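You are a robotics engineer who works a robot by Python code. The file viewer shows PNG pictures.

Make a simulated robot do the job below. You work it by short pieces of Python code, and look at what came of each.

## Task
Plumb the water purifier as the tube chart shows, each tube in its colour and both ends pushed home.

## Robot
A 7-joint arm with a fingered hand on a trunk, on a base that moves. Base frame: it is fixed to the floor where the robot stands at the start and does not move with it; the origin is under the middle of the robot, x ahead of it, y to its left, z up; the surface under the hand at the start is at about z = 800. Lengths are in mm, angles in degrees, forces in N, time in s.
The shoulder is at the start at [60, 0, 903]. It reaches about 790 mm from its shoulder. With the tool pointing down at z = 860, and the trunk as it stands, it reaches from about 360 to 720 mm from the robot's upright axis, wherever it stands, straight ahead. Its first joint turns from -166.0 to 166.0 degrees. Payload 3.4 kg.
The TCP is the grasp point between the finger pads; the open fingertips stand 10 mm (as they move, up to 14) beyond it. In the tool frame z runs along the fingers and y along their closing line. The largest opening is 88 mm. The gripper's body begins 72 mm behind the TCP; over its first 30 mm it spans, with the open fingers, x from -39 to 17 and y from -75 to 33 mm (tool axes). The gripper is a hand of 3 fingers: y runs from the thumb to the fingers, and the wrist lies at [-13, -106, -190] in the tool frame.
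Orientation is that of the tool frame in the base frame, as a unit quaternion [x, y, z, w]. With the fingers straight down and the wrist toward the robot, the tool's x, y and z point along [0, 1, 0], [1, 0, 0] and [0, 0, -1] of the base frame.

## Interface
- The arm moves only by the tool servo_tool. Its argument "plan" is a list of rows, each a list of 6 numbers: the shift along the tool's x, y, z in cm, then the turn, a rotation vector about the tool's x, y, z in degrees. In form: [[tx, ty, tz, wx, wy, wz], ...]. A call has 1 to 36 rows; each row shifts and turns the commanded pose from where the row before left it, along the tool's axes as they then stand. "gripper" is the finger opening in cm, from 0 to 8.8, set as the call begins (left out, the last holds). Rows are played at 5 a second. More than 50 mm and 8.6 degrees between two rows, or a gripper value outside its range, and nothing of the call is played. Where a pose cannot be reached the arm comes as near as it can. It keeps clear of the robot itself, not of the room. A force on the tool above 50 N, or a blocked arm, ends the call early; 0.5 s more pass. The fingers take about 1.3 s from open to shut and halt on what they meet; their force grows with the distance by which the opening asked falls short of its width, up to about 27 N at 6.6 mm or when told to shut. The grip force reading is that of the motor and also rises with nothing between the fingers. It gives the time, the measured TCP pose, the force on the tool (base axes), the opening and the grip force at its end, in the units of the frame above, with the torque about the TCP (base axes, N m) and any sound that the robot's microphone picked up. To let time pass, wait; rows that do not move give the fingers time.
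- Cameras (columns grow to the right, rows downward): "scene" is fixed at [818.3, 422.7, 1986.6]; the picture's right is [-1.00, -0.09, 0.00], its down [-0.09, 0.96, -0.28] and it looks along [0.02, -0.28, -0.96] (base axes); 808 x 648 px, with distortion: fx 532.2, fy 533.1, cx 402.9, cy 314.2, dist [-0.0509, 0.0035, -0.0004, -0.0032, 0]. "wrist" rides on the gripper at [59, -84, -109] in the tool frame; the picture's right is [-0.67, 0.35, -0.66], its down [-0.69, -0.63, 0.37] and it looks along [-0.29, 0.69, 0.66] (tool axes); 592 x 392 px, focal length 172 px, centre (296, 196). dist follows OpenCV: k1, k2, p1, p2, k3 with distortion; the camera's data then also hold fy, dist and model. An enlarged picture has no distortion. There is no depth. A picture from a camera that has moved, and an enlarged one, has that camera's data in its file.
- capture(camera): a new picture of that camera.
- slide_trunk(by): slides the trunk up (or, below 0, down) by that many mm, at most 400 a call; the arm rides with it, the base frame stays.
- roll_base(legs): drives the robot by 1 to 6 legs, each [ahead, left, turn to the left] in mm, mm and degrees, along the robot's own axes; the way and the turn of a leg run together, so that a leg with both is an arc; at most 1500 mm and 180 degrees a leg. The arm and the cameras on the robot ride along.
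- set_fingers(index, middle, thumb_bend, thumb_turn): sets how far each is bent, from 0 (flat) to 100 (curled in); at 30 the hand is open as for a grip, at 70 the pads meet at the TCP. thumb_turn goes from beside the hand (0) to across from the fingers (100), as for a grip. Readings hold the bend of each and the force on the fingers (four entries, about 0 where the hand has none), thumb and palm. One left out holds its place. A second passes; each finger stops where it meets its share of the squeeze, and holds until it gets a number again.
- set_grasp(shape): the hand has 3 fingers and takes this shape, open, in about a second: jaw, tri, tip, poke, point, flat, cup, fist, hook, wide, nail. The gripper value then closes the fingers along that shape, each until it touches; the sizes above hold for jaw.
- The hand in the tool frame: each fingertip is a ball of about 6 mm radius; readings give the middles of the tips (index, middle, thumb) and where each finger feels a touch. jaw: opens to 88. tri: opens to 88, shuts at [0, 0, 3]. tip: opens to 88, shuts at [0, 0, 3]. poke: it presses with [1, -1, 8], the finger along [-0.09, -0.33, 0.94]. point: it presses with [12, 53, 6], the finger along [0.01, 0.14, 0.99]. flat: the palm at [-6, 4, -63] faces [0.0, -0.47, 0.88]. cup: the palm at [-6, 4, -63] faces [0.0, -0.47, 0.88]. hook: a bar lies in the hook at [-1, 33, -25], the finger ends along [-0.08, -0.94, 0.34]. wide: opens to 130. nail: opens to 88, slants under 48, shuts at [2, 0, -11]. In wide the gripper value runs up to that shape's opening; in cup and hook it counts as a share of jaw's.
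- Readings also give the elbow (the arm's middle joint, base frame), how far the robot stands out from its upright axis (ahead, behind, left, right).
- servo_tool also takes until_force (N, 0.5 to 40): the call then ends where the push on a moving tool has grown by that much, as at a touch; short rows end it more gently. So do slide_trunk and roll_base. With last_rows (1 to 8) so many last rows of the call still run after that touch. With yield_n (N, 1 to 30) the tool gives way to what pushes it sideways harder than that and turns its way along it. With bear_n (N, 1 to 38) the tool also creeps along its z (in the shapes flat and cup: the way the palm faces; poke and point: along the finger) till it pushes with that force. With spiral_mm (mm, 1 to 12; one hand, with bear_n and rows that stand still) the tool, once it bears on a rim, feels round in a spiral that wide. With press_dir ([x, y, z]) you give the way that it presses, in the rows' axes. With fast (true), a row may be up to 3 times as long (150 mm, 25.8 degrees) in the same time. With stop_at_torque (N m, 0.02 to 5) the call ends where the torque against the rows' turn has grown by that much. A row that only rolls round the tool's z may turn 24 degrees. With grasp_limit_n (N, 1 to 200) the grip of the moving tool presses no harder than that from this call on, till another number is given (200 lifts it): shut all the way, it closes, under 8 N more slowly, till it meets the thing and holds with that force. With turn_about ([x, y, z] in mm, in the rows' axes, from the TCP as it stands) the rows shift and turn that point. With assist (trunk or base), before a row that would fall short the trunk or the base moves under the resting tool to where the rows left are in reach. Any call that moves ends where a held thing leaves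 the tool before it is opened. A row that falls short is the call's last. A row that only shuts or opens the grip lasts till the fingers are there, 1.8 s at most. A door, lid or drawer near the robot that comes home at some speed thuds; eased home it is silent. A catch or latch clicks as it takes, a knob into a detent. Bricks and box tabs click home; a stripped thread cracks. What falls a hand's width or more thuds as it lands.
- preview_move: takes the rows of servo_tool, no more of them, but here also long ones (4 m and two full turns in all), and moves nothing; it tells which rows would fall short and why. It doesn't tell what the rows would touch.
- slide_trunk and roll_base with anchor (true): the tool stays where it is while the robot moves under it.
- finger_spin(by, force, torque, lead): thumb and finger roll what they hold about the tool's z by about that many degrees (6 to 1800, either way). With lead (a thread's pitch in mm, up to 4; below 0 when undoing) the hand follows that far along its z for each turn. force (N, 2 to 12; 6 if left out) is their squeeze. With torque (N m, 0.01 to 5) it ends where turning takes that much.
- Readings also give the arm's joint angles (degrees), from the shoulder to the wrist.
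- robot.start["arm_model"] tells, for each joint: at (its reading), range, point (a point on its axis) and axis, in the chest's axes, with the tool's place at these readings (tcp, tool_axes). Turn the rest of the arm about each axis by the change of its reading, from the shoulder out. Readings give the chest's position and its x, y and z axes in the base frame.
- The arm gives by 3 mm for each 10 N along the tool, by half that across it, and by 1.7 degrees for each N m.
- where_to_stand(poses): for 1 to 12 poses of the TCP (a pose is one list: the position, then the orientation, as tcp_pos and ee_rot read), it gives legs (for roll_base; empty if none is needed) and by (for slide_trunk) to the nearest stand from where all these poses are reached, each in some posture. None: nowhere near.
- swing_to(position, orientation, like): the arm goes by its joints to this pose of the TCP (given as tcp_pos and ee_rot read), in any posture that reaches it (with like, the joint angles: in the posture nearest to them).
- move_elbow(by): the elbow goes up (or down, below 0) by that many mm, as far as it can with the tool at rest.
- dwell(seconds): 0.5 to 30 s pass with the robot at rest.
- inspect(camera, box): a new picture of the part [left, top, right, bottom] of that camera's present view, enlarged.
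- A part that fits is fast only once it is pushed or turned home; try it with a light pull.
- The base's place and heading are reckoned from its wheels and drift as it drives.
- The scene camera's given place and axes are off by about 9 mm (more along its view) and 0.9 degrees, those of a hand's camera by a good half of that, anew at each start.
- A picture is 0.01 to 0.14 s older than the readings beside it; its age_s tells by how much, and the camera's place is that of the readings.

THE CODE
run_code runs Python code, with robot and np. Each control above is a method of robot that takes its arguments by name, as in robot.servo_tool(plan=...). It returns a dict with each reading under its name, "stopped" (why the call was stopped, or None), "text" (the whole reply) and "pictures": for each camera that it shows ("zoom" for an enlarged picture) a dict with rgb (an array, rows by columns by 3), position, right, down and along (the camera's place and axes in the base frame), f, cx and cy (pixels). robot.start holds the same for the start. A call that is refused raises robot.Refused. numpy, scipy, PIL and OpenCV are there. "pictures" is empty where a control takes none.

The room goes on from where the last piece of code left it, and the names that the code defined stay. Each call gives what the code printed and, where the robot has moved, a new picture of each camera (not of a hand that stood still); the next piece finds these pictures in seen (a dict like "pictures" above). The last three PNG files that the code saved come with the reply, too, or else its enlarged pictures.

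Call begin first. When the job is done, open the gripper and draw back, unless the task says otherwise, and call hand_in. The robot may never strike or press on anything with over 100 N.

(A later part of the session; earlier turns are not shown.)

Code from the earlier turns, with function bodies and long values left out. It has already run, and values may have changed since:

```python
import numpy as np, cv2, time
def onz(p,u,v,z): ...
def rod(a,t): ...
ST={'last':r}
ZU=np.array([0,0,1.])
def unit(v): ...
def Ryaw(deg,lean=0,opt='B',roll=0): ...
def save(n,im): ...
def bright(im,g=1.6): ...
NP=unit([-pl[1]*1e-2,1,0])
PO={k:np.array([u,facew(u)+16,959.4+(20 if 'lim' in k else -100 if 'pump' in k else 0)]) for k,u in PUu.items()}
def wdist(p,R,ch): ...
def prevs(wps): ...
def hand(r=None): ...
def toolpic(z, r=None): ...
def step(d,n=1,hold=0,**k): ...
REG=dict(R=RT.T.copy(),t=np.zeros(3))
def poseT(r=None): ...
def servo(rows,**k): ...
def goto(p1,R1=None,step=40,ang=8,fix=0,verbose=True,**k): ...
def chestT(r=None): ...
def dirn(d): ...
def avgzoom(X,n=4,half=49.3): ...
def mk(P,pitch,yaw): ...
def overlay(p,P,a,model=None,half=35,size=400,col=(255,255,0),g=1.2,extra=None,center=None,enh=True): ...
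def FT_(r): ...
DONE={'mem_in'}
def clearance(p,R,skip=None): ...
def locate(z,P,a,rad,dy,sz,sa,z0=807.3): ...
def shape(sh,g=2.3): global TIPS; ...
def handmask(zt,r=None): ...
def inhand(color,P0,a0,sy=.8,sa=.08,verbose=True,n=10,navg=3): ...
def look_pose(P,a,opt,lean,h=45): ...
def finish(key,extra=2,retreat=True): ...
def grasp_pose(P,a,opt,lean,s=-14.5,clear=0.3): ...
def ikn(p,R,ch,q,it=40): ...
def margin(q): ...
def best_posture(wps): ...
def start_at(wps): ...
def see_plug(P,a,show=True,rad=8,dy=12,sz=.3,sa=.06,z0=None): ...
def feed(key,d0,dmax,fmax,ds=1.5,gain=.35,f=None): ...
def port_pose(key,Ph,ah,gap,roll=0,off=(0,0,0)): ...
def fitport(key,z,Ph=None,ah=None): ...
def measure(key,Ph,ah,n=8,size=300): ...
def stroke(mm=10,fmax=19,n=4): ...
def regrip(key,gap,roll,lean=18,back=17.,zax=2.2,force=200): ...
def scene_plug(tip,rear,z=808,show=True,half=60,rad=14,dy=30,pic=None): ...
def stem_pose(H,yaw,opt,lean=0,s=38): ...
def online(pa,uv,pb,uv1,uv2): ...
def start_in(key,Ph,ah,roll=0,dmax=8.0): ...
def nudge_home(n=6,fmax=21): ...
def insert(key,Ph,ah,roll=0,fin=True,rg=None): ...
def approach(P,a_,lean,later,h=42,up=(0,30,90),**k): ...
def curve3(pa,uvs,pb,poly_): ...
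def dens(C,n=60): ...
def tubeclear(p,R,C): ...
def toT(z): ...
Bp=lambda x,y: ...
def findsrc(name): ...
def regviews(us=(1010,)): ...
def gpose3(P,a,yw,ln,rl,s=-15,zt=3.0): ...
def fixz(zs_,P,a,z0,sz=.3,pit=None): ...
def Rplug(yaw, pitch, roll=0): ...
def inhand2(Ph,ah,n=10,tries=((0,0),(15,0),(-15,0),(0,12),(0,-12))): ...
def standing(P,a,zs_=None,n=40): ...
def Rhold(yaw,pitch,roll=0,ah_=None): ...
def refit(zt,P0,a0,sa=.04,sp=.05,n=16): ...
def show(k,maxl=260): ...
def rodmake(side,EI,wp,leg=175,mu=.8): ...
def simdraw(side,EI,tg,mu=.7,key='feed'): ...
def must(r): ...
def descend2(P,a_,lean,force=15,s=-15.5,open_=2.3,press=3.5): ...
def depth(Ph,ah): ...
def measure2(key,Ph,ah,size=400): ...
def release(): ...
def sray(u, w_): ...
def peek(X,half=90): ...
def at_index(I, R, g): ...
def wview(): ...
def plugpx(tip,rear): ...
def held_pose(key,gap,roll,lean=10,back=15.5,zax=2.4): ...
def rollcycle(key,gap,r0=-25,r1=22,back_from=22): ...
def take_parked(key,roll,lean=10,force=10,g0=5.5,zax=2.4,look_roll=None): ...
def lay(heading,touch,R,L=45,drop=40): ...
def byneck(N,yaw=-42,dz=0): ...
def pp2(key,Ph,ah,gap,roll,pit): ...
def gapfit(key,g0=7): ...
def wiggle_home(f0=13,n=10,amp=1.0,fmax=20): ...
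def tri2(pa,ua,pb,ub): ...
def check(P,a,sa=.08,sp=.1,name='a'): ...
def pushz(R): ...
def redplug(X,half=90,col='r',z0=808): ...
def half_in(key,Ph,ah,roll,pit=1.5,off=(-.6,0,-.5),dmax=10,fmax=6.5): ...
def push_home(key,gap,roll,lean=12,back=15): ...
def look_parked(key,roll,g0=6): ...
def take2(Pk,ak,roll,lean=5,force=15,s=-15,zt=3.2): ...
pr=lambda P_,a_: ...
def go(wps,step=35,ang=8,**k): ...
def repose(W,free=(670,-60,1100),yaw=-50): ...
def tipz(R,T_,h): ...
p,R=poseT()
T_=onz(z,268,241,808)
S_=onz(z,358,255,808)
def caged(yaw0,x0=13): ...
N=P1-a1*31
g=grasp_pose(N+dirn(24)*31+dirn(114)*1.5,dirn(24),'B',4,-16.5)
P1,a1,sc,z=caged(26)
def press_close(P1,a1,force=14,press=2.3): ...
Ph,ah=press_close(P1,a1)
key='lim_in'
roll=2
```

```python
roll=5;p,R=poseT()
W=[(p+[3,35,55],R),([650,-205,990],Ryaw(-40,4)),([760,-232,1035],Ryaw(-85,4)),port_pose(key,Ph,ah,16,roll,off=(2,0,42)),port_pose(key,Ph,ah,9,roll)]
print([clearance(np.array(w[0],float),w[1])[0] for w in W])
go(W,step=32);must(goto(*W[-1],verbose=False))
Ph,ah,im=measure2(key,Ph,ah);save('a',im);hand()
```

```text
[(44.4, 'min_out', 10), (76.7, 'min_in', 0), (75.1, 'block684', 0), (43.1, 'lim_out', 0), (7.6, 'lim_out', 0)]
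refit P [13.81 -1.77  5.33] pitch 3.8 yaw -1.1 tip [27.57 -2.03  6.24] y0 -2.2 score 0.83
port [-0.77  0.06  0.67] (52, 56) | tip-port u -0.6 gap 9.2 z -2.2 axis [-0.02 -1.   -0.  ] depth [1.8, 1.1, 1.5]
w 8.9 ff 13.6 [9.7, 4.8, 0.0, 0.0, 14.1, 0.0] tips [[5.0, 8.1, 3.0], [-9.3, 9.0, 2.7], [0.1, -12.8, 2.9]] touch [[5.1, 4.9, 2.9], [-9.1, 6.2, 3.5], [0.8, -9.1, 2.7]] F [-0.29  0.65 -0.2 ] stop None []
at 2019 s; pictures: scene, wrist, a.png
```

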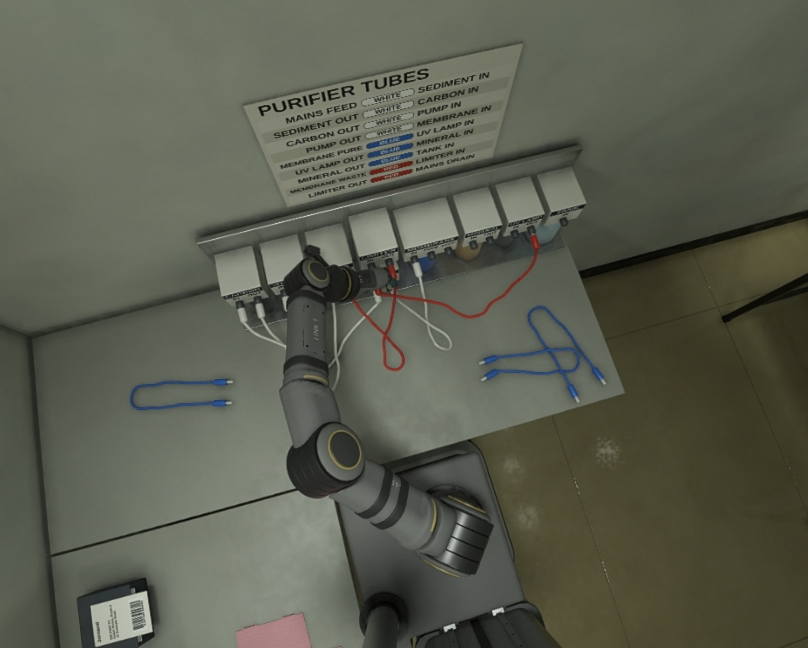

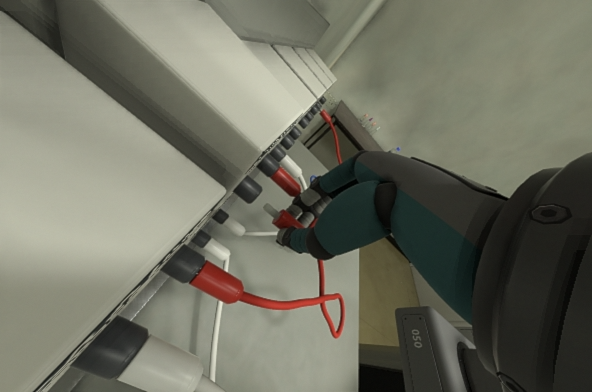

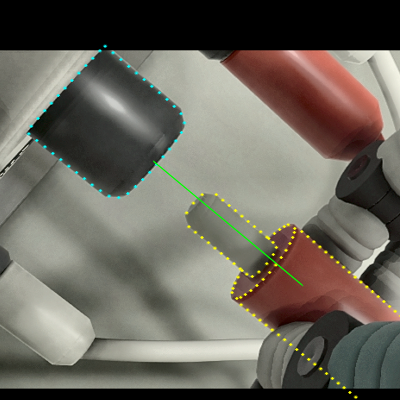

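```python
d,f=half_in(key,Ph,ah,roll,dmax=11,fmax=7.5);save('b',peek(PO[key]+NP*10,55))
```

```text
0.2:0(-1,0) 2.4:1(-1,-0) 4.6:4(-2,-0) 6.8:4(-1,0) 9.0:5(-1,0) 11.2:8(-1,0) lat [-0.8   0.05]
w 7.9 ff 13.8 [9.3, 5.3, 0.0, 0.0, 14.5, 0.0] tips [[4.1, 8.7, 3.5], [-9.1, 10.6, 3.3], [-1.2, -12.6, 2.3]] touch [[3.3, 5.1, 3.5], [-9.3, 6.1, 2.8], [-1.1, -8.8, 1.8]] F [-1.49  8.08 -0.4 ] stop None []
at 2026 s; pictures: scene, wrist, b.png
```

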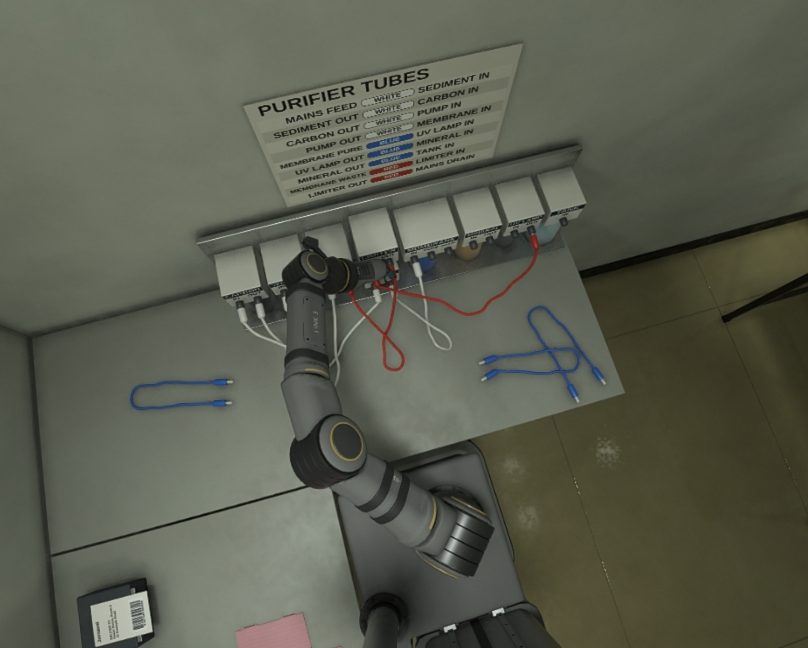

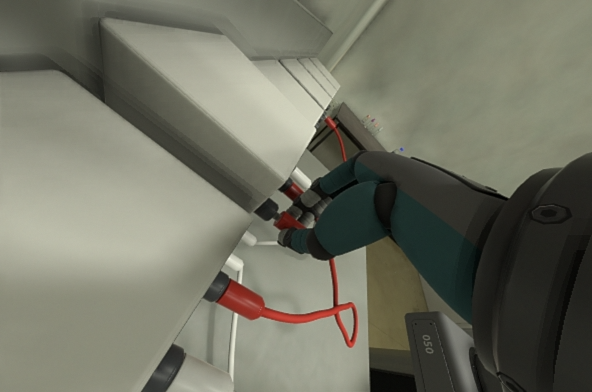

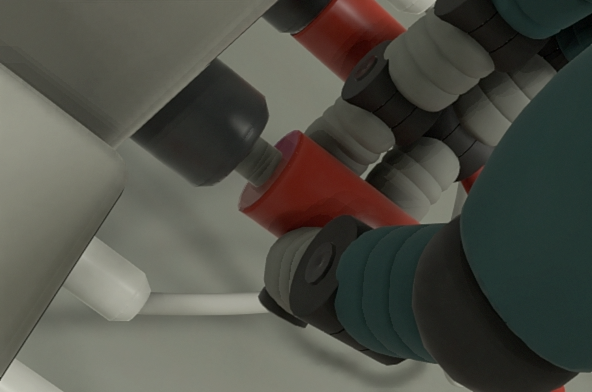

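```python
ok=push_home(key,6.0,roll,back=14.5)
```

```text
w 8.0 ff 25.2 [15.8, 8.2, 0.0, 0.0, 24.4, 0.0] tips [[5.4, 11.4, 4.1], [-9.0, 11.1, 3.6], [0.2, -9.5, 2.4]] touch [[4.9, 8.1, 3.2], [-9.2, 7.9, 1.0], [0.1, -6.8, 1.8]] F [ 0.93 -0.36 -0.2 ] stop None []
push [-0.91  6.71  1.37] [] []
   0 [-1.58  9.79  0.45] [] [ 5.3 -9.2 -0.8]
   1 [-1.57 12.55 -1.21] [] [ 5.  -9.2 -0.8]
   2 [ 0.62 15.67  0.4 ] [] [ 5.5 -9.2 -2.6]
   3 [-0.87 13.72  0.59] ['heard: snap'] [ 6.2 -9.5 -0.3]
w 7.6 ff 24.9 [16.9, 8.1, 0.0, 0.1, 25.2, 0.0] tips [[6.2, 10.3, 3.4], [-9.5, 11.5, 3.1], [-0.3, -11.5, 1.7]] touch [[5.0, 7.2, 3.6], [-9.5, 8.1, 1.8], [-0.3, -6.9, 2.6]] F [ 0.78 11.49 -0.8 ] stop None []
snap True
press/pull [12.7, 15.4, '|', 2.8, 0.1, -4.7, '|', 2.1] FAST []
at 2048 s; pictures: scene, wrist, a.png, b.png
```

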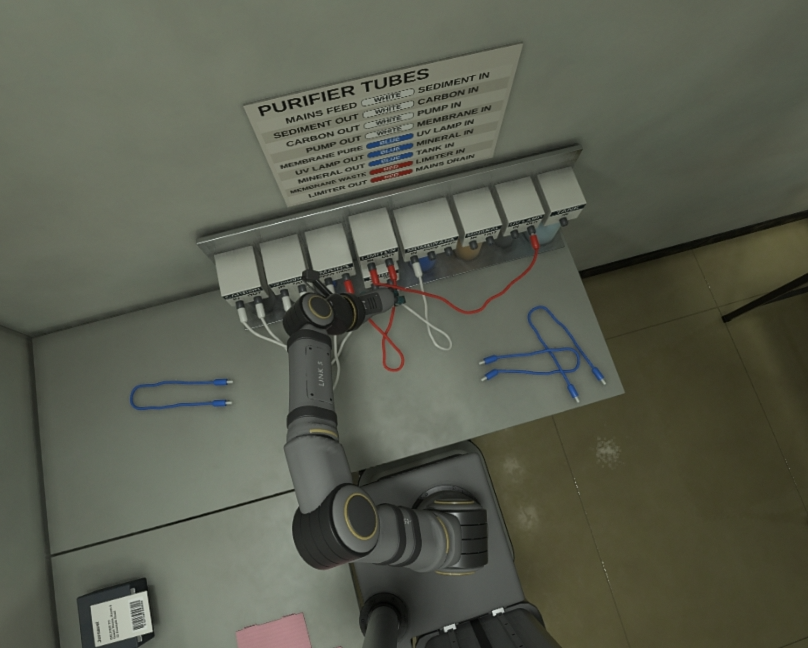

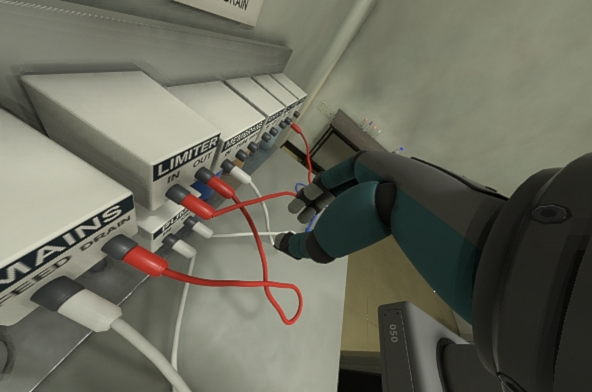

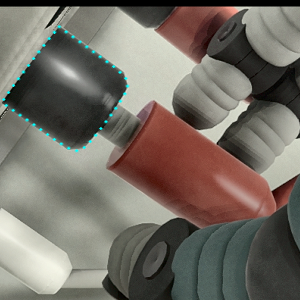

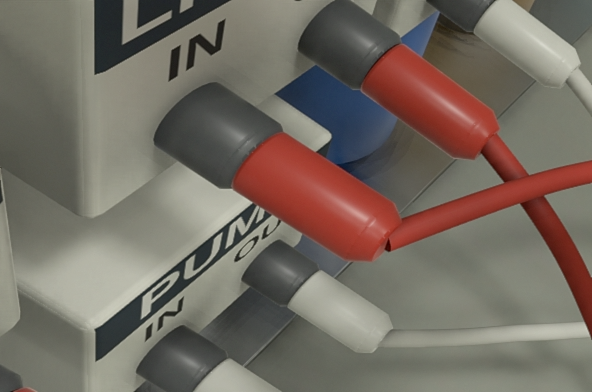

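```python
(pa,Ra),Pd,ad=held_pose('uv_out',6,-2,8);p,R=poseT()
go([(p+[0,0,40],R),(pa+[0,60,85],Ra)],40,8)
Pk,ak=look_parked('uv_out',-2)
```

```text
parked: u 0.9 gap 6.4 z -0.5 [-0.1  -0.99  0.02] score 0.73 (52, 57)
at 2054 s; pictures: scene, wrist, b.png
```

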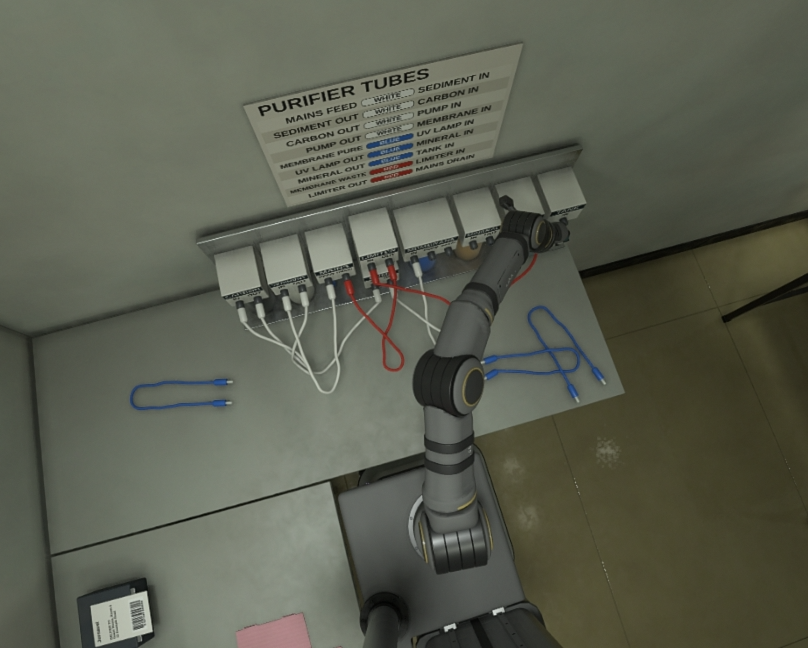

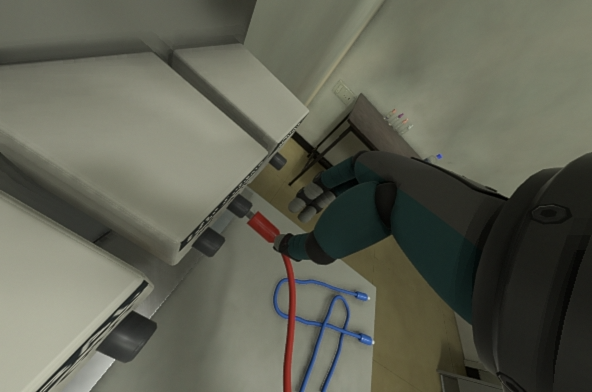

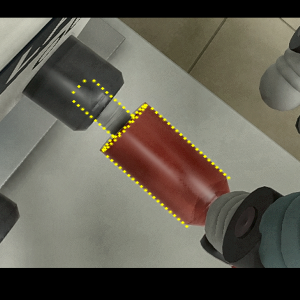

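```python
Ph,ah=take2(Pk,ak,-2,lean=4,zt=3.8)
```

```text
[(11.9, 'uv_out', 0), (14.0, 'uv_in', 6), (20.3, 'uv_in', 7)] 539.427637185235
w 10.9 ff 15.2 [8.9, 5.4, 0.1, 0.1, 12.9, 0.0] tips [[4.5, 11.0, 2.5], [-8.7, 10.9, 3.9], [0.5, -11.7, 1.0]] touch [[3.7, 7.3, 2.6], [-8.9, 7.5, 4.2], [-0.4, -7.1, 1.6]] F [-1.02 -0.14 -0.4 ] stop None []
refit P [14.07  0.64  5.63] pitch 5.4 yaw 1.3 tip [27.8   0.94  6.94] y0 -0.4 score 0.69
depth [2.2, -0.4, 3.3] touch dz [0.1, 0.3, 0.6]
at 2059 s; pictures: scene, wrist, a.png
```

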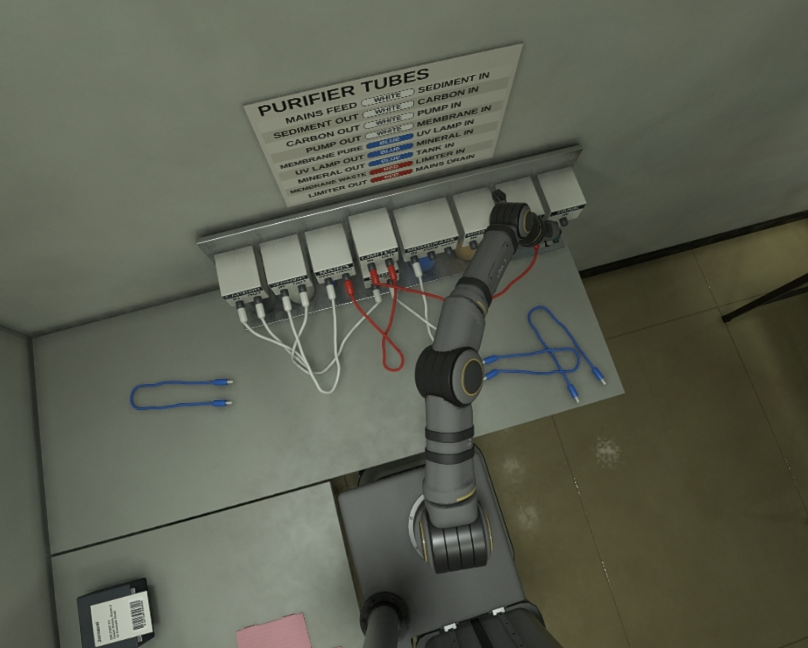

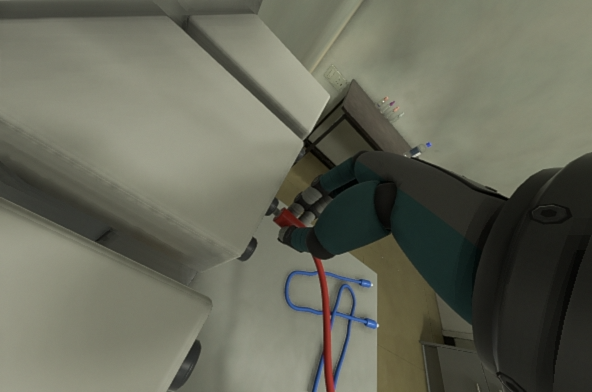

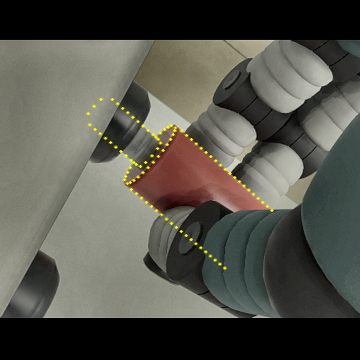

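```python
must(step([-.5,0,0],1));must(step(NP*11,5,0));hand()
p,R=poseT();Ph,ah=check(p+R@Ph,R@ah,name='b')
if abs(np.mean(depth(Ph,ah)))<2.2:
    key='waste';roll=-6
    W=[(p+[10,15,5],R),port_pose(key,Ph,ah,22,roll,off=(-40,0,12)),port_pose(key,Ph,ah,8,roll)]
    print([clearance(*w)[0] for w in W])
    go(W,30);must(goto(*W[-1],verbose=False))
    Ph,ah,im=measure2(key,Ph,ah);save('a',im);hand()
```

```text
w 10.7 ff 15.3 [9.3, 4.7, 0.0, 0.0, 14.4, 0.0] tips [[4.5, 11.0, 2.5], [-10.7, 10.5, 2.5], [1.0, -10.6, 2.0]] touch [[4.4, 7.5, 2.6], [-8.5, 6.7, 2.9], [1.5, -7.6, 2.0]] F [-0.28  0.11  0.8 ] stop None []
refit P [14.78  1.42  5.58] pitch 3.6 yaw 4.1 tip [28.52  2.39  6.44] y0 0.1 score 0.85
depth [2.4, 1.5, 2.7] touch dz [0.1, 0.4, 0.0]
[(35.6, 'uv_out', 0), (39.2, 'min_in', 0), (25.7, 'waste', 0)]
refit P [13.93 -0.31  4.15] pitch 0.8 yaw -1.1 tip [27.72 -0.57  4.35] y0 -0.3 score 0.86
port [-0.87 -1.4   0.46] (50, 54) | tip-port u 3.5 gap 10.6 z 2.5 axis [ 0.07 -1.    0.06] depth [1.1, -0.1, 1.5]
w 10.7 ff 14.8 [8.4, 6.0, 0.1, 0.0, 14.4, 0.0] tips [[4.2, 9.9, 2.9], [-10.2, 10.9, 3.9], [-1.8, -10.8, 2.4]] touch [[3.7, 6.8, 3.5], [-10.1, 7.1, 4.3], [-0.4, -7.5, 2.1]] F [-0.11 -0.28  0.  ] stop None []
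at 2065 s; pictures: scene, wrist, b.png, a.png
```

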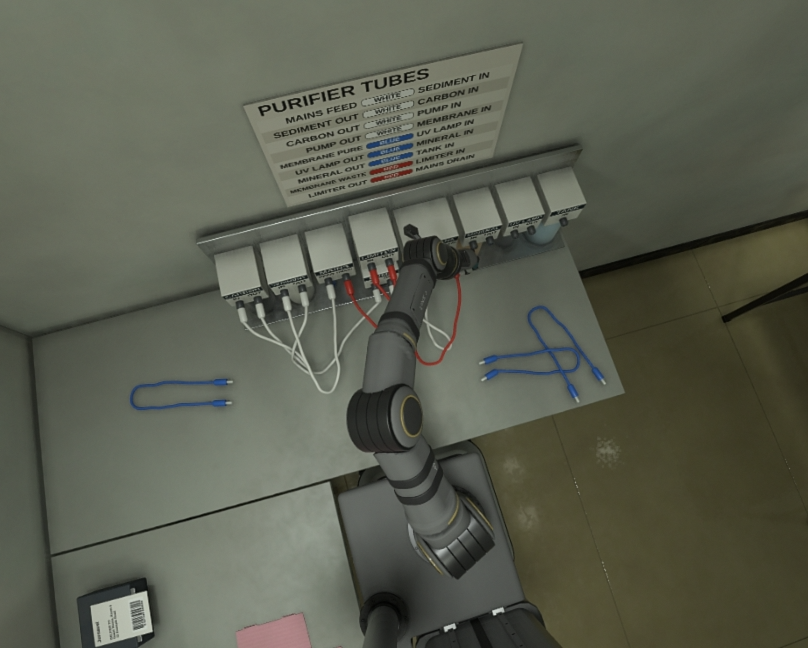

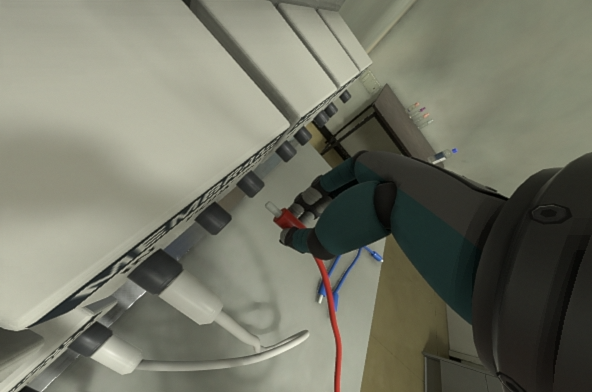

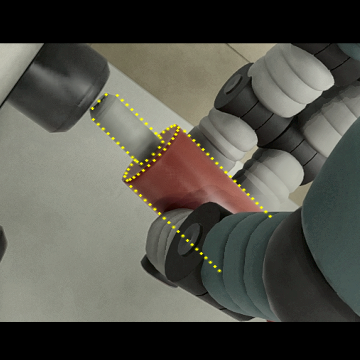

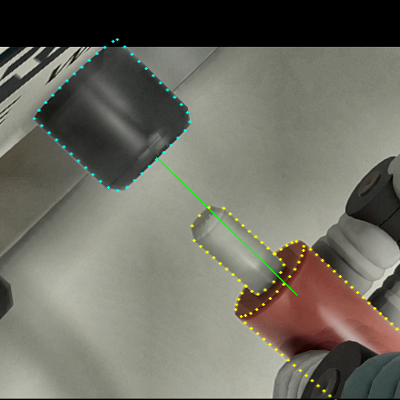

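```python
must(goto(*pp2(key,Ph,ah,5,roll,2),step=4,ang=3,verbose=False))
Ph,ah,im=measure2(key,Ph,ah);save('a',im)
d,f=half_in(key,Ph,ah,roll,pit=2,dmax=12,fmax=8);save('b',peek(PO[key]+NP*10,55))
```

```text
refit P [15.2   0.44  3.5 ] pitch -1.4 yaw 3.5 tip [28.96  1.29  3.15] y0 -1.1 score 0.85
port [-1.13 -0.12  0.67] (28, 36) | tip-port u -1.7 gap 2.4 z 1.0 axis [-0.1  -0.99  0.08] depth [0.4, 0.9, 1.8]
0.2:-0(0,-0) 2.4:1(-0,-0) 4.6:2(0,-1) 6.8:4(0,-0) 9.0:5(0,-1) 11.2:8(0,0) 13.4:11(0,1) lat [ 0.04 -0.11]
w 9.8 ff 14.9 [8.3, 4.7, 0.0, 0.0, 14.2, 0.1] tips [[4.2, 9.8, 3.6], [-8.8, 9.8, 3.2], [-0.8, -11.9, 2.4]] touch [[4.1, 6.2, 3.6], [-9.9, 6.5, 2.4], [-1.5, -8.3, 2.4]] F [ 0.3  11.35  1.4 ] stop None []
at 2079 s; pictures: scene, wrist, a.png, b.png
```

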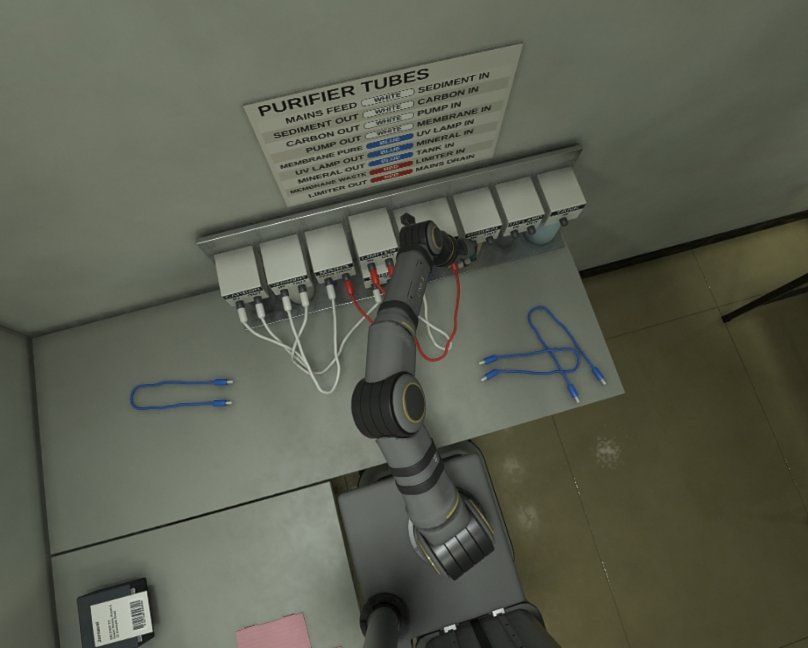

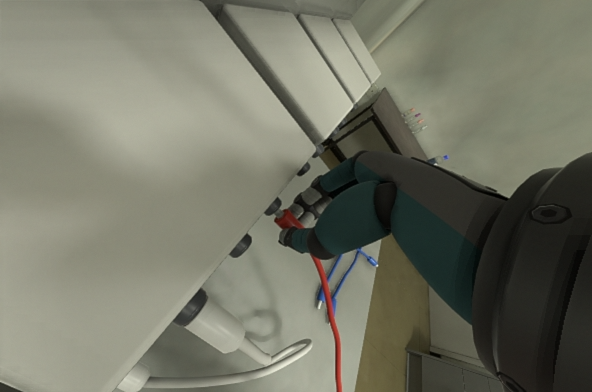

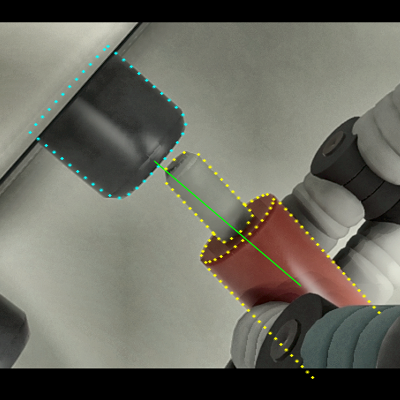

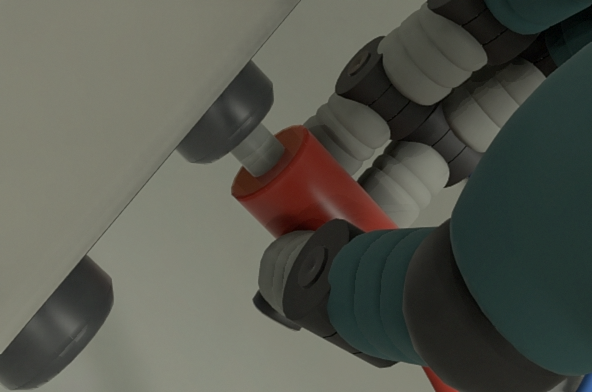

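```python
ok=push_home(key,6.0,roll);print(sorted(DONE))
```

```text
w 8.7 ff 25.2 [14.9, 8.6, 0.0, 0.1, 24.1, 0.1] tips [[0.6, 10.5, 1.6], [-8.9, 9.6, 3.6], [0.0, -10.9, 1.9]] touch [[1.2, 7.5, 2.0], [-8.8, 7.6, 3.2], [-1.0, -7.8, 1.4]] F [ 2.3  -1.53 -0.6 ] stop None []
push [-0.41  5.54  1.07] [] []
   0 [-1.72  7.12  0.59] [] [ -0.1 -10.3  -2.4]
   1 [-3.08  9.44 -1.31] [] [  7.2 -10.3  -2.3]
   2 [ 0.   11.57 -0.37] [] [  4.2 -10.7  -2. ]
   3 [-0.2  11.7   0.61] ['heard: snap'] [  6.5 -10.1  -1.5]
w 8.0 ff 24.5 [16.5, 7.4, 0.1, 0.0, 23.3, 0.1] tips [[6.5, 9.8, 2.7], [-9.6, 9.7, 3.2], [-1.5, -11.2, 2.4]] touch [[6.9, 6.9, 2.6], [-10.2, 7.2, 1.7], [-0.7, -6.8, 1.8]] F [ 0.36  9.83 -0.4 ] stop None []
snap True
press/pull [7.5, 9.1, '|', 2.1, 1.7, 0.7, 0.5, -1.8, -5.8, '|', -0.8] FAST []
['carbon_in', 'carbon_out', 'drain', 'feed', 'lim_in', 'lim_out', 'mem_in', 'pump_in', 'pump_out', 'sed_in', 'sed_out', 'waste']
at 2107 s; pictures: scene, wrist, a.png, b.png
```

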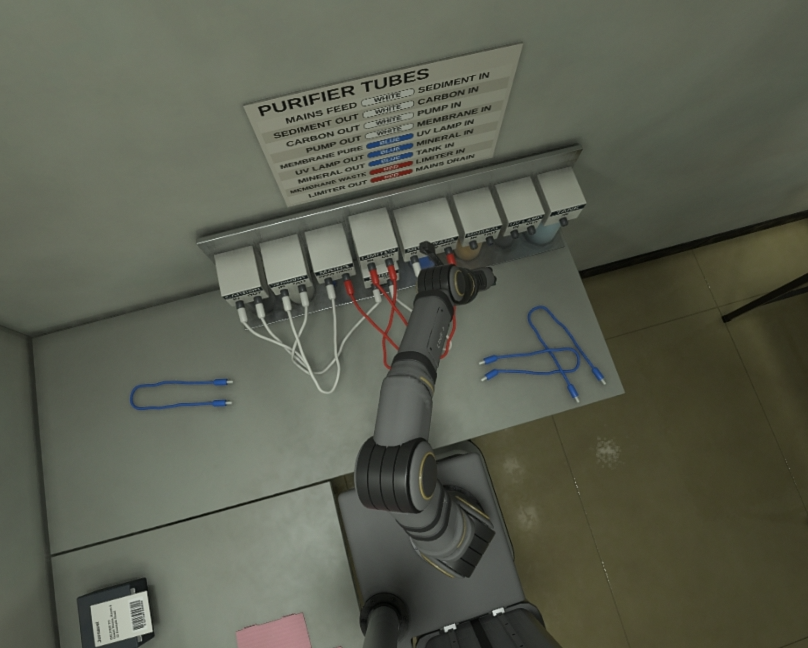

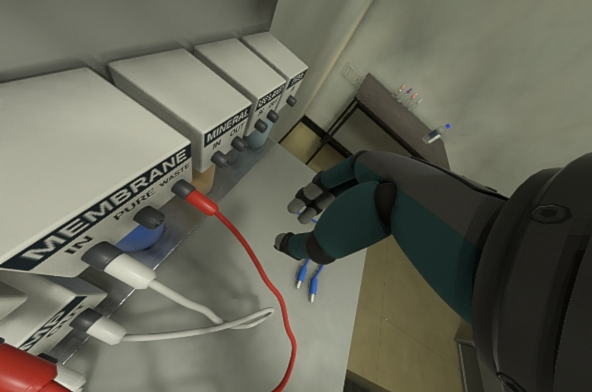

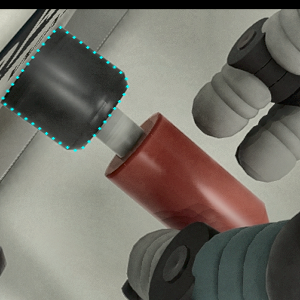

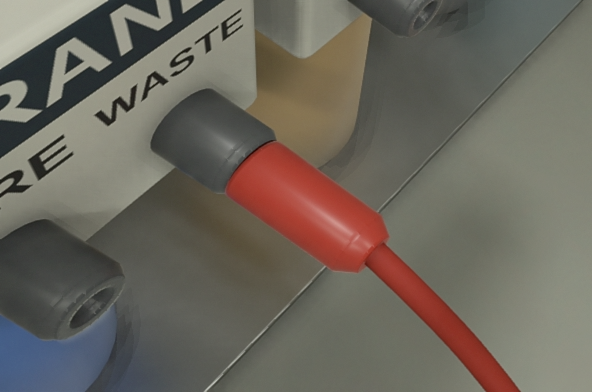

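```python
P1b,a1b=np.array([1268,-157,808.]),dirn(166)
g=grasp_pose(P1b,a1b,'A',0,-14);print(g[0],wdist(*g,chestT()))
lpA=(g[0]+[-45,25,70],g[1])
Wd=[(g[0]+[-60,55,4],Ryaw(-35,0)),([1120,-5,815],Ryaw(-35,0)),([975,15,815],Ryaw(-25,0))]
print([round(wdist(np.array(p,float),R,chestT())) for p,R in Wd])
p,R=poseT();go([(p+[0,30,60],R),([900,-90,1110],Ryaw(-80,3)),([1120,-70,1080],Ryaw(-50,0))])
ok=start_at([([1170,-80,1000],Ryaw(-25,0)),lpA,g]+Wd)
if ok:
    go([lpA],gripper=2.4);must(goto(*lpA,verbose=False));P1b,a1b,z=see_plug(P1b,a1b,rad=8,dy=10)
```

```text
[1283.54 -160.82  810.61] 515.830723593239
[475, 341, 197]
posture [-32.  20.  31. 107. 126. -65. -65.] margin 38 err 80.4 end [-37.  27.  14. 147.  75. -44.   0.]
swing [1169.75  -79.72  999.94] None [-32.4, 20.2, 30.5, 107.2, 126.4, -65.4, -65.3] elb [ 951.  130. 1337.]
would fall short: row 5 (row 5: the arm would meet the robot's body; short by 73.0 mm and 5.0 degrees; the last pose is in reach with the trunk moved by -400.0 mm; with assist the robot looks for a place from which the rows are in reach)
at 2115 s; pictures: scene, wrist
```

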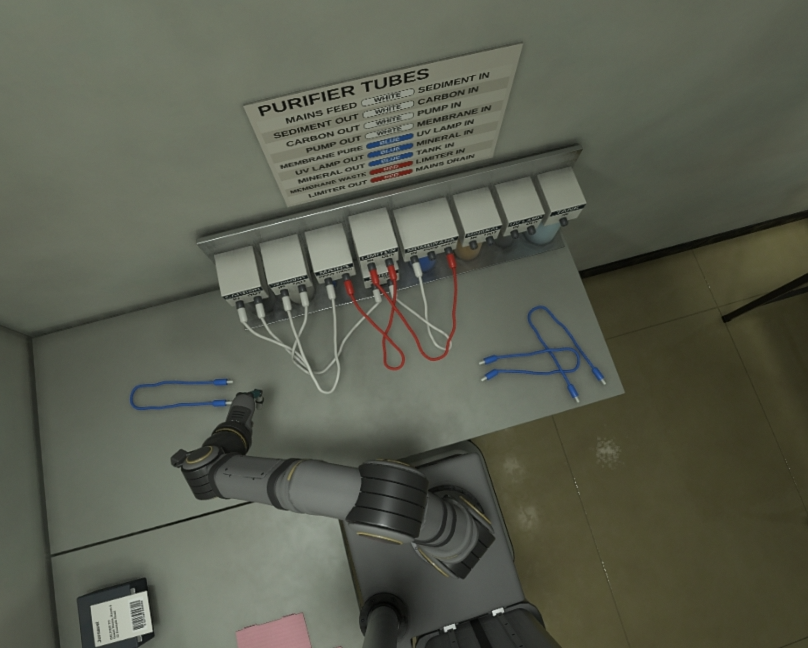

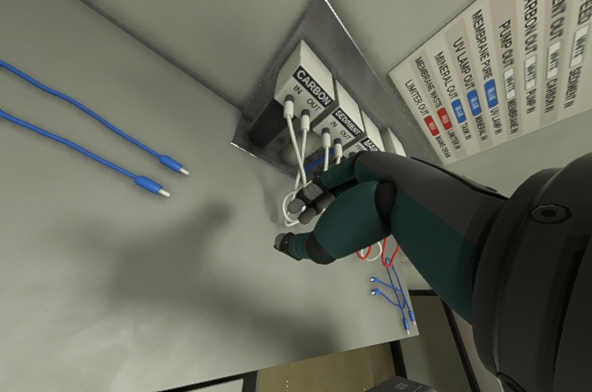

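```python
Wd=[(g[0]+[-60,55,4],Ryaw(-35,0)),([1140,-10,815],Ryaw(-40,0)),([1050,10,815],Ryaw(-30,0))]
print(prevs([lpA,g]+Wd))
go([lpA],gripper=2.4);must(goto(*lpA,verbose=False));P1b,a1b,z=see_plug(P1b,a1b,rad=8,dy=10)
g=grasp_pose(P1b,a1b,'A',0,-13)
go([(g[0]+[0,0,22],g[1])]);r=goto(g[0]+[0,0,.3],g[1],step=5,until_force=3,verbose=False);hand();print(poseT()[0]-g[0])
servo([[0]*6]*3,gripper=0,grasp_limit_n=11);hand()
p,R=poseT();neck=p-a1b*18;Q=rod(ZU,np.radians(-40))
go([(p+[0,0,8],R),(neck+Q@(p-neck)+[0,0,8],Q@R)],step=10);hand();save('a',peek(neck,85))
```

```text
every row is in reach
plug [1267.83 -157.14  807.9 ] yaw 166.4 pitch 0.3 score 0.90/134 moved [-0.17 -0.14 -0.1 ]
w 23.9 ff 0.1 [0.0, 0.0, 0.1, 0.1, 0.1, 0.0] tips [[5.3, 18.2, 3.2], [-10.4, 17.7, 2.7], [0.4, -18.0, 1.6]] touch None F [-0.38  0.68 -0.5 ] stop None []
[-0.19  1.    0.87]
w 10.7 ff 10.8 [5.7, 4.2, 0.0, 0.0, 9.8, 0.1] tips [[5.1, 11.4, 2.9], [-8.7, 9.7, 3.0], [-0.6, -12.5, 2.5]] touch [[5.2, 7.8, 2.7], [-8.7, 6.9, 2.6], [0.3, -8.1, 3.5]] F [0.17 1.54 0.5 ] stop None []
Traceback (most recent call last):
  File "code317", line 9, in <module>
    go([(p+[0,0,8],R),(neck+Q@(p-neck)+[0,0,8],Q@R)],step=10);hand();save('a',peek(neck,85))
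    ~~^^^^^^^^^^^^^^^^^^^^^^^^^^^^^^^^^^^^^^^^^^^^^^^^^^^^^^^
  File "code278", line 4, in go
    if not t.startswith('every'):raise RuntimeError(t)
                                 ^^^^^^^^^^^^^^^^^^^^^
RuntimeError: would fall short: row 2 (row 2: the arm is stretched; short by 2.0 mm and 6.0 degrees; no clear posture reaches the last pose from here; it does with the base 71.0 mm ahead and 71.0 to the left; it does with the tool turned by [6.0, -29.0, 1.0] degrees about the base axes; with assist the robot looks for a place from which the rows are in reach)
at 2122 s; pictures: scene, wrist, look.png
```

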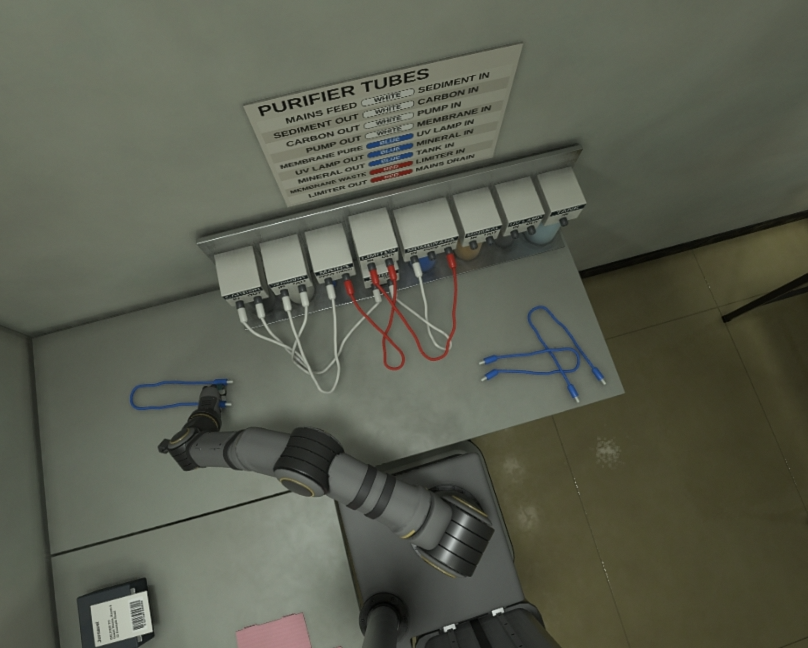

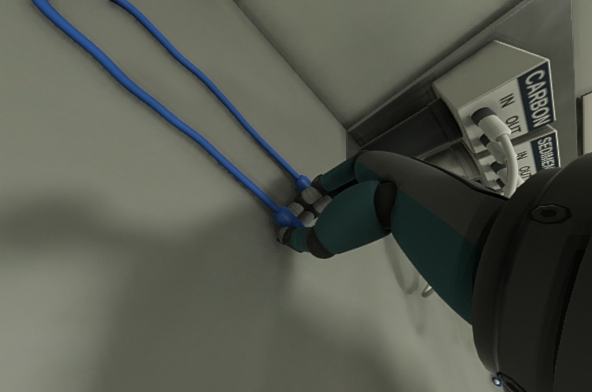

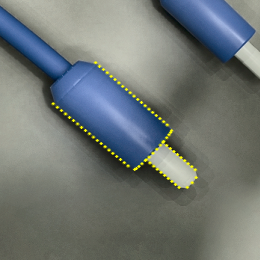

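```python
p,R=poseT();go([(p+[-60,55,5],R),([1150,-20,816],R)],step=25);hand()
p,R=poseT();neck=p+R@[18,0,3];Q=rod(ZU,np.radians(-45))
save('b',peek(neck,85))
go([(neck+Q@(p-neck),Q@R)],step=10);hand();save('a',peek(neck,85))
```

```text
w 10.1 ff 11.5 [5.8, 4.6, 0.0, 0.1, 10.4, 0.0] tips [[5.1, 11.4, 2.9], [-8.7, 9.7, 3.0], [-0.6, -12.5, 2.5]] touch [[5.0, 7.4, 2.9], [-9.2, 6.1, 2.5], [0.2, -8.0, 3.3]] F [ 0.15 -0.17  0.2 ] stop None []
w 9.1 ff 10.3 [5.6, 4.9, 0.0, 0.0, 10.4, 0.0] tips [[5.1, 11.4, 2.9], [-8.5, 10.7, 3.9], [-1.6, -12.3, 2.6]] touch [[4.9, 7.0, 2.8], [-8.8, 7.6, 4.4], [-0.9, -7.9, 3.5]] F [-0.07 -0.73 -0.4 ] stop None []
at 2126 s; pictures: scene, wrist, b.png, a.png
```

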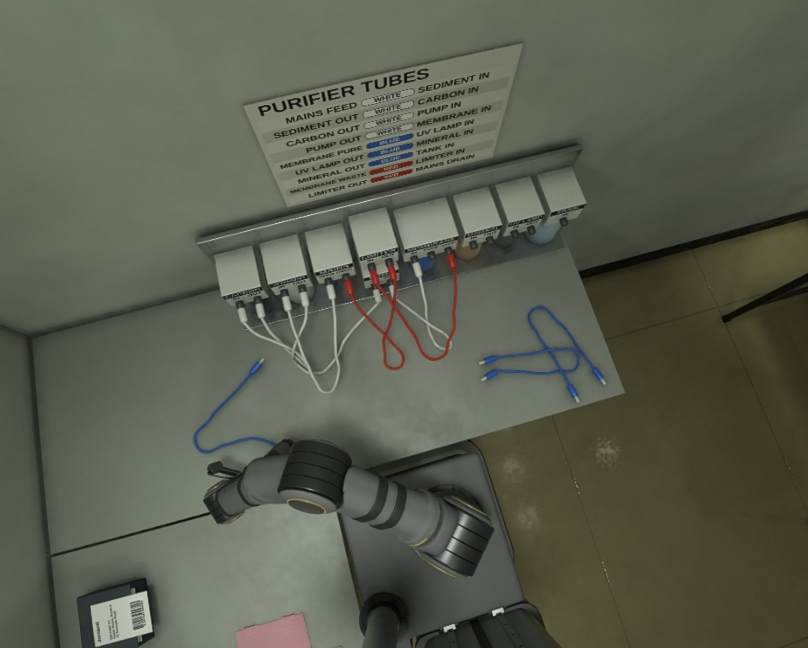

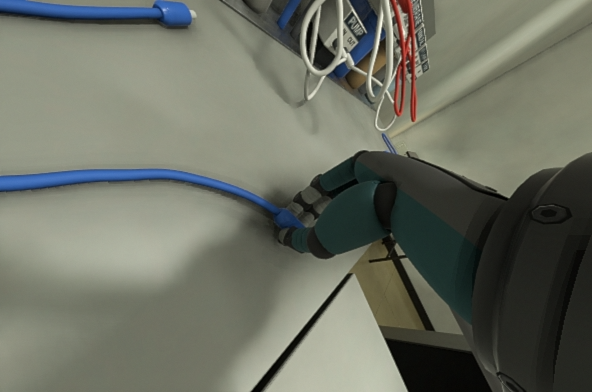

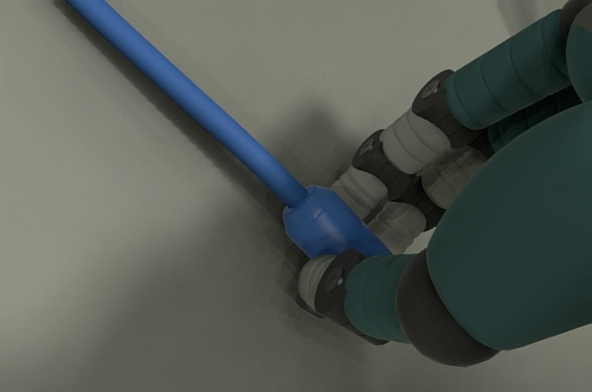

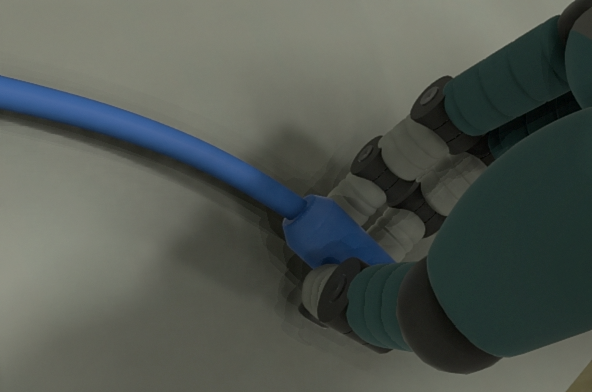

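```python
W=[([1185,60,830],Ryaw(-45,0)),([1210,130,835],Ryaw(-45,0))];print([round(wdist(np.array(p,float),R,chestT())) for p,R in W])
go(W,step=25);hand()
```

```text
[395, 412]
w 9.9 ff 11.4 [5.6, 4.8, 0.0, 0.0, 10.4, 0.1] tips [[5.1, 11.4, 2.9], [-10.3, 10.2, 2.2], [-0.4, -12.7, 2.0]] touch [[4.3, 6.6, 2.4], [-10.0, 6.1, 3.1], [-0.5, -8.3, 3.1]] F [ 0.12 -0.8  -0.3 ] stop None []
at 2132 s; pictures: scene, wrist
```

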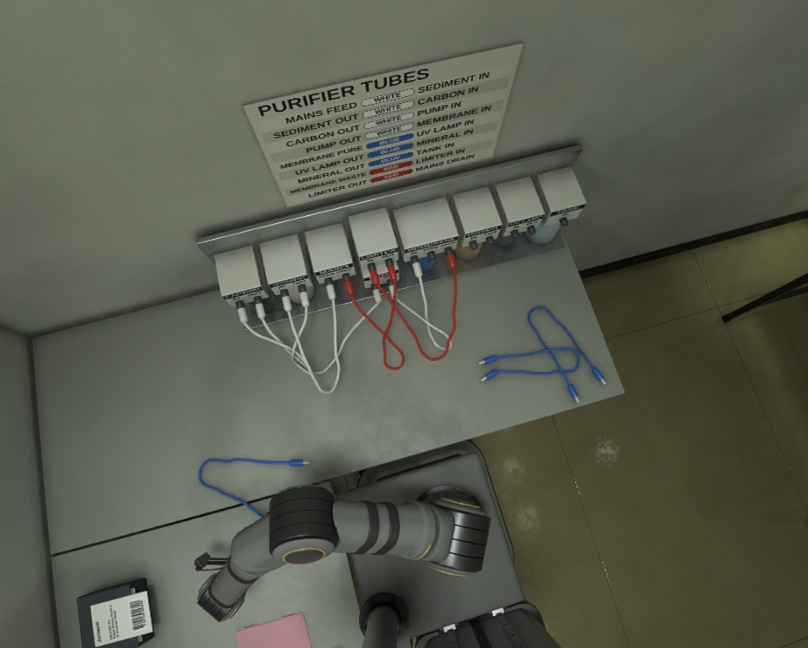

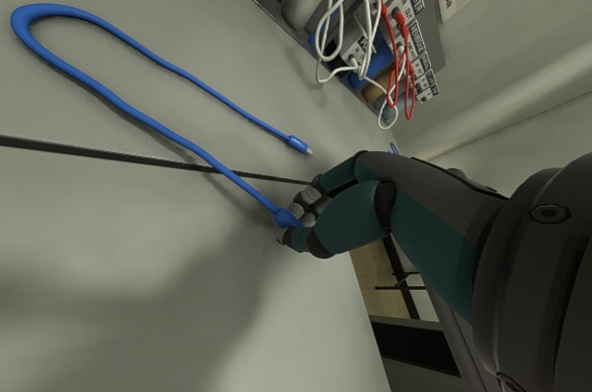

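```python
W=[([1190,55,828],Ryaw(-25,0)),([1075,25,818],Ryaw(-18,0))];print([round(wdist(np.array(p,float),R,chestT())) for p,R in W])
go(W,step=20);p,R=poseT();r=goto([p[0],p[1],811.5],R,step=3,until_force=3,verbose=False);hand()
servo([[0]*6]*3,gripper=2.4);p,R=poseT();go([(p+[10,0,50],R),([1120,-40,1000],Ryaw(-50,0))])
```

```text
[367, 259]
Traceback (most recent call last):
  File "code320", line 3, in <module>
    go(W,step=20);p,R=poseT();r=goto([p[0],p[1],811.5],R,step=3,until_force=3,verbose=False);hand()
    ~~^^^^^^^^^^^
  File "code278", line 4, in go
    if not t.startswith('every'):raise RuntimeError(t)
                                 ^^^^^^^^^^^^^^^^^^^^^
RuntimeError: would fall short: row 2 (row 2: the arm would meet the robot's body; short by 6.0 mm and 0.0 degrees; the last pose is in reach with the trunk moved by -50.0 mm; with assist the robot looks for a place from which the rows are in reach)
at 2132 s; pictures: scene, wrist
```

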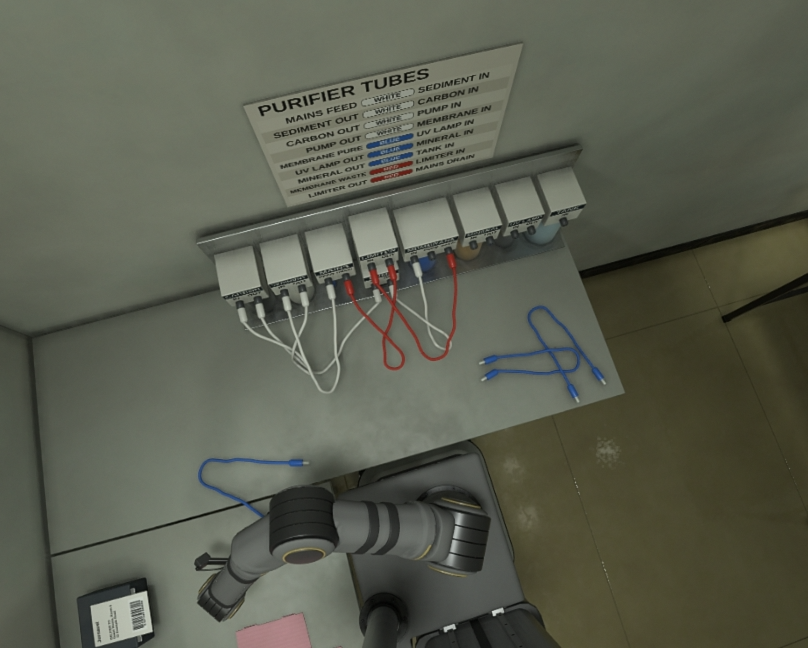

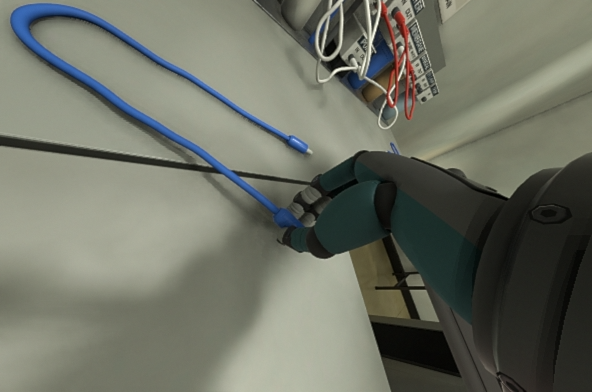

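```python
W=[([1190,45,828],Ryaw(-28,0)),([1080,10,818],Ryaw(-25,0))]
go(W,step=20);p,R=poseT();r=goto([p[0],p[1],811.5],R,step=3,until_force=3,verbose=False);hand()
servo([[0]*6]*3,gripper=2.4);p,R=poseT();go([(p+[12,0,50],R),([1130,-40,1000],Ryaw(-50,0))])
print(REG,ST['last']['robot x, y, heading'],ST['last']['stands out'])
```

```text
w 3.4 ff 4.8 [1.1, 0.0, 0.0, 0.0, 1.7, 0.0] tips [[4.9, 6.7, 3.7], [-9.4, 4.3, 2.4], [0.4, -3.9, 0.8]] touch [[4.6, 1.7, 4.4], None, [1.4, -2.4, 3.1]] F [-1.44 -0.41  1.2 ] stop stopped in row 2: the force on the tool changed by as much as was asked; the commanded pose now lies on the row's line, as far along as the tool got []
{'R': array([[ 0.93,  0.36,  0.  ],
       [-0.36,  0.93,  0.  ],
       [ 0.  ,  0.  ,  1.  ]]), 't': array([-1.43, -2.66,  0.54])} [712.5, 577.3, -68.8] [357.0, 272.0, 394.0, 274.0]
at 2140 s; pictures: scene, wrist
```

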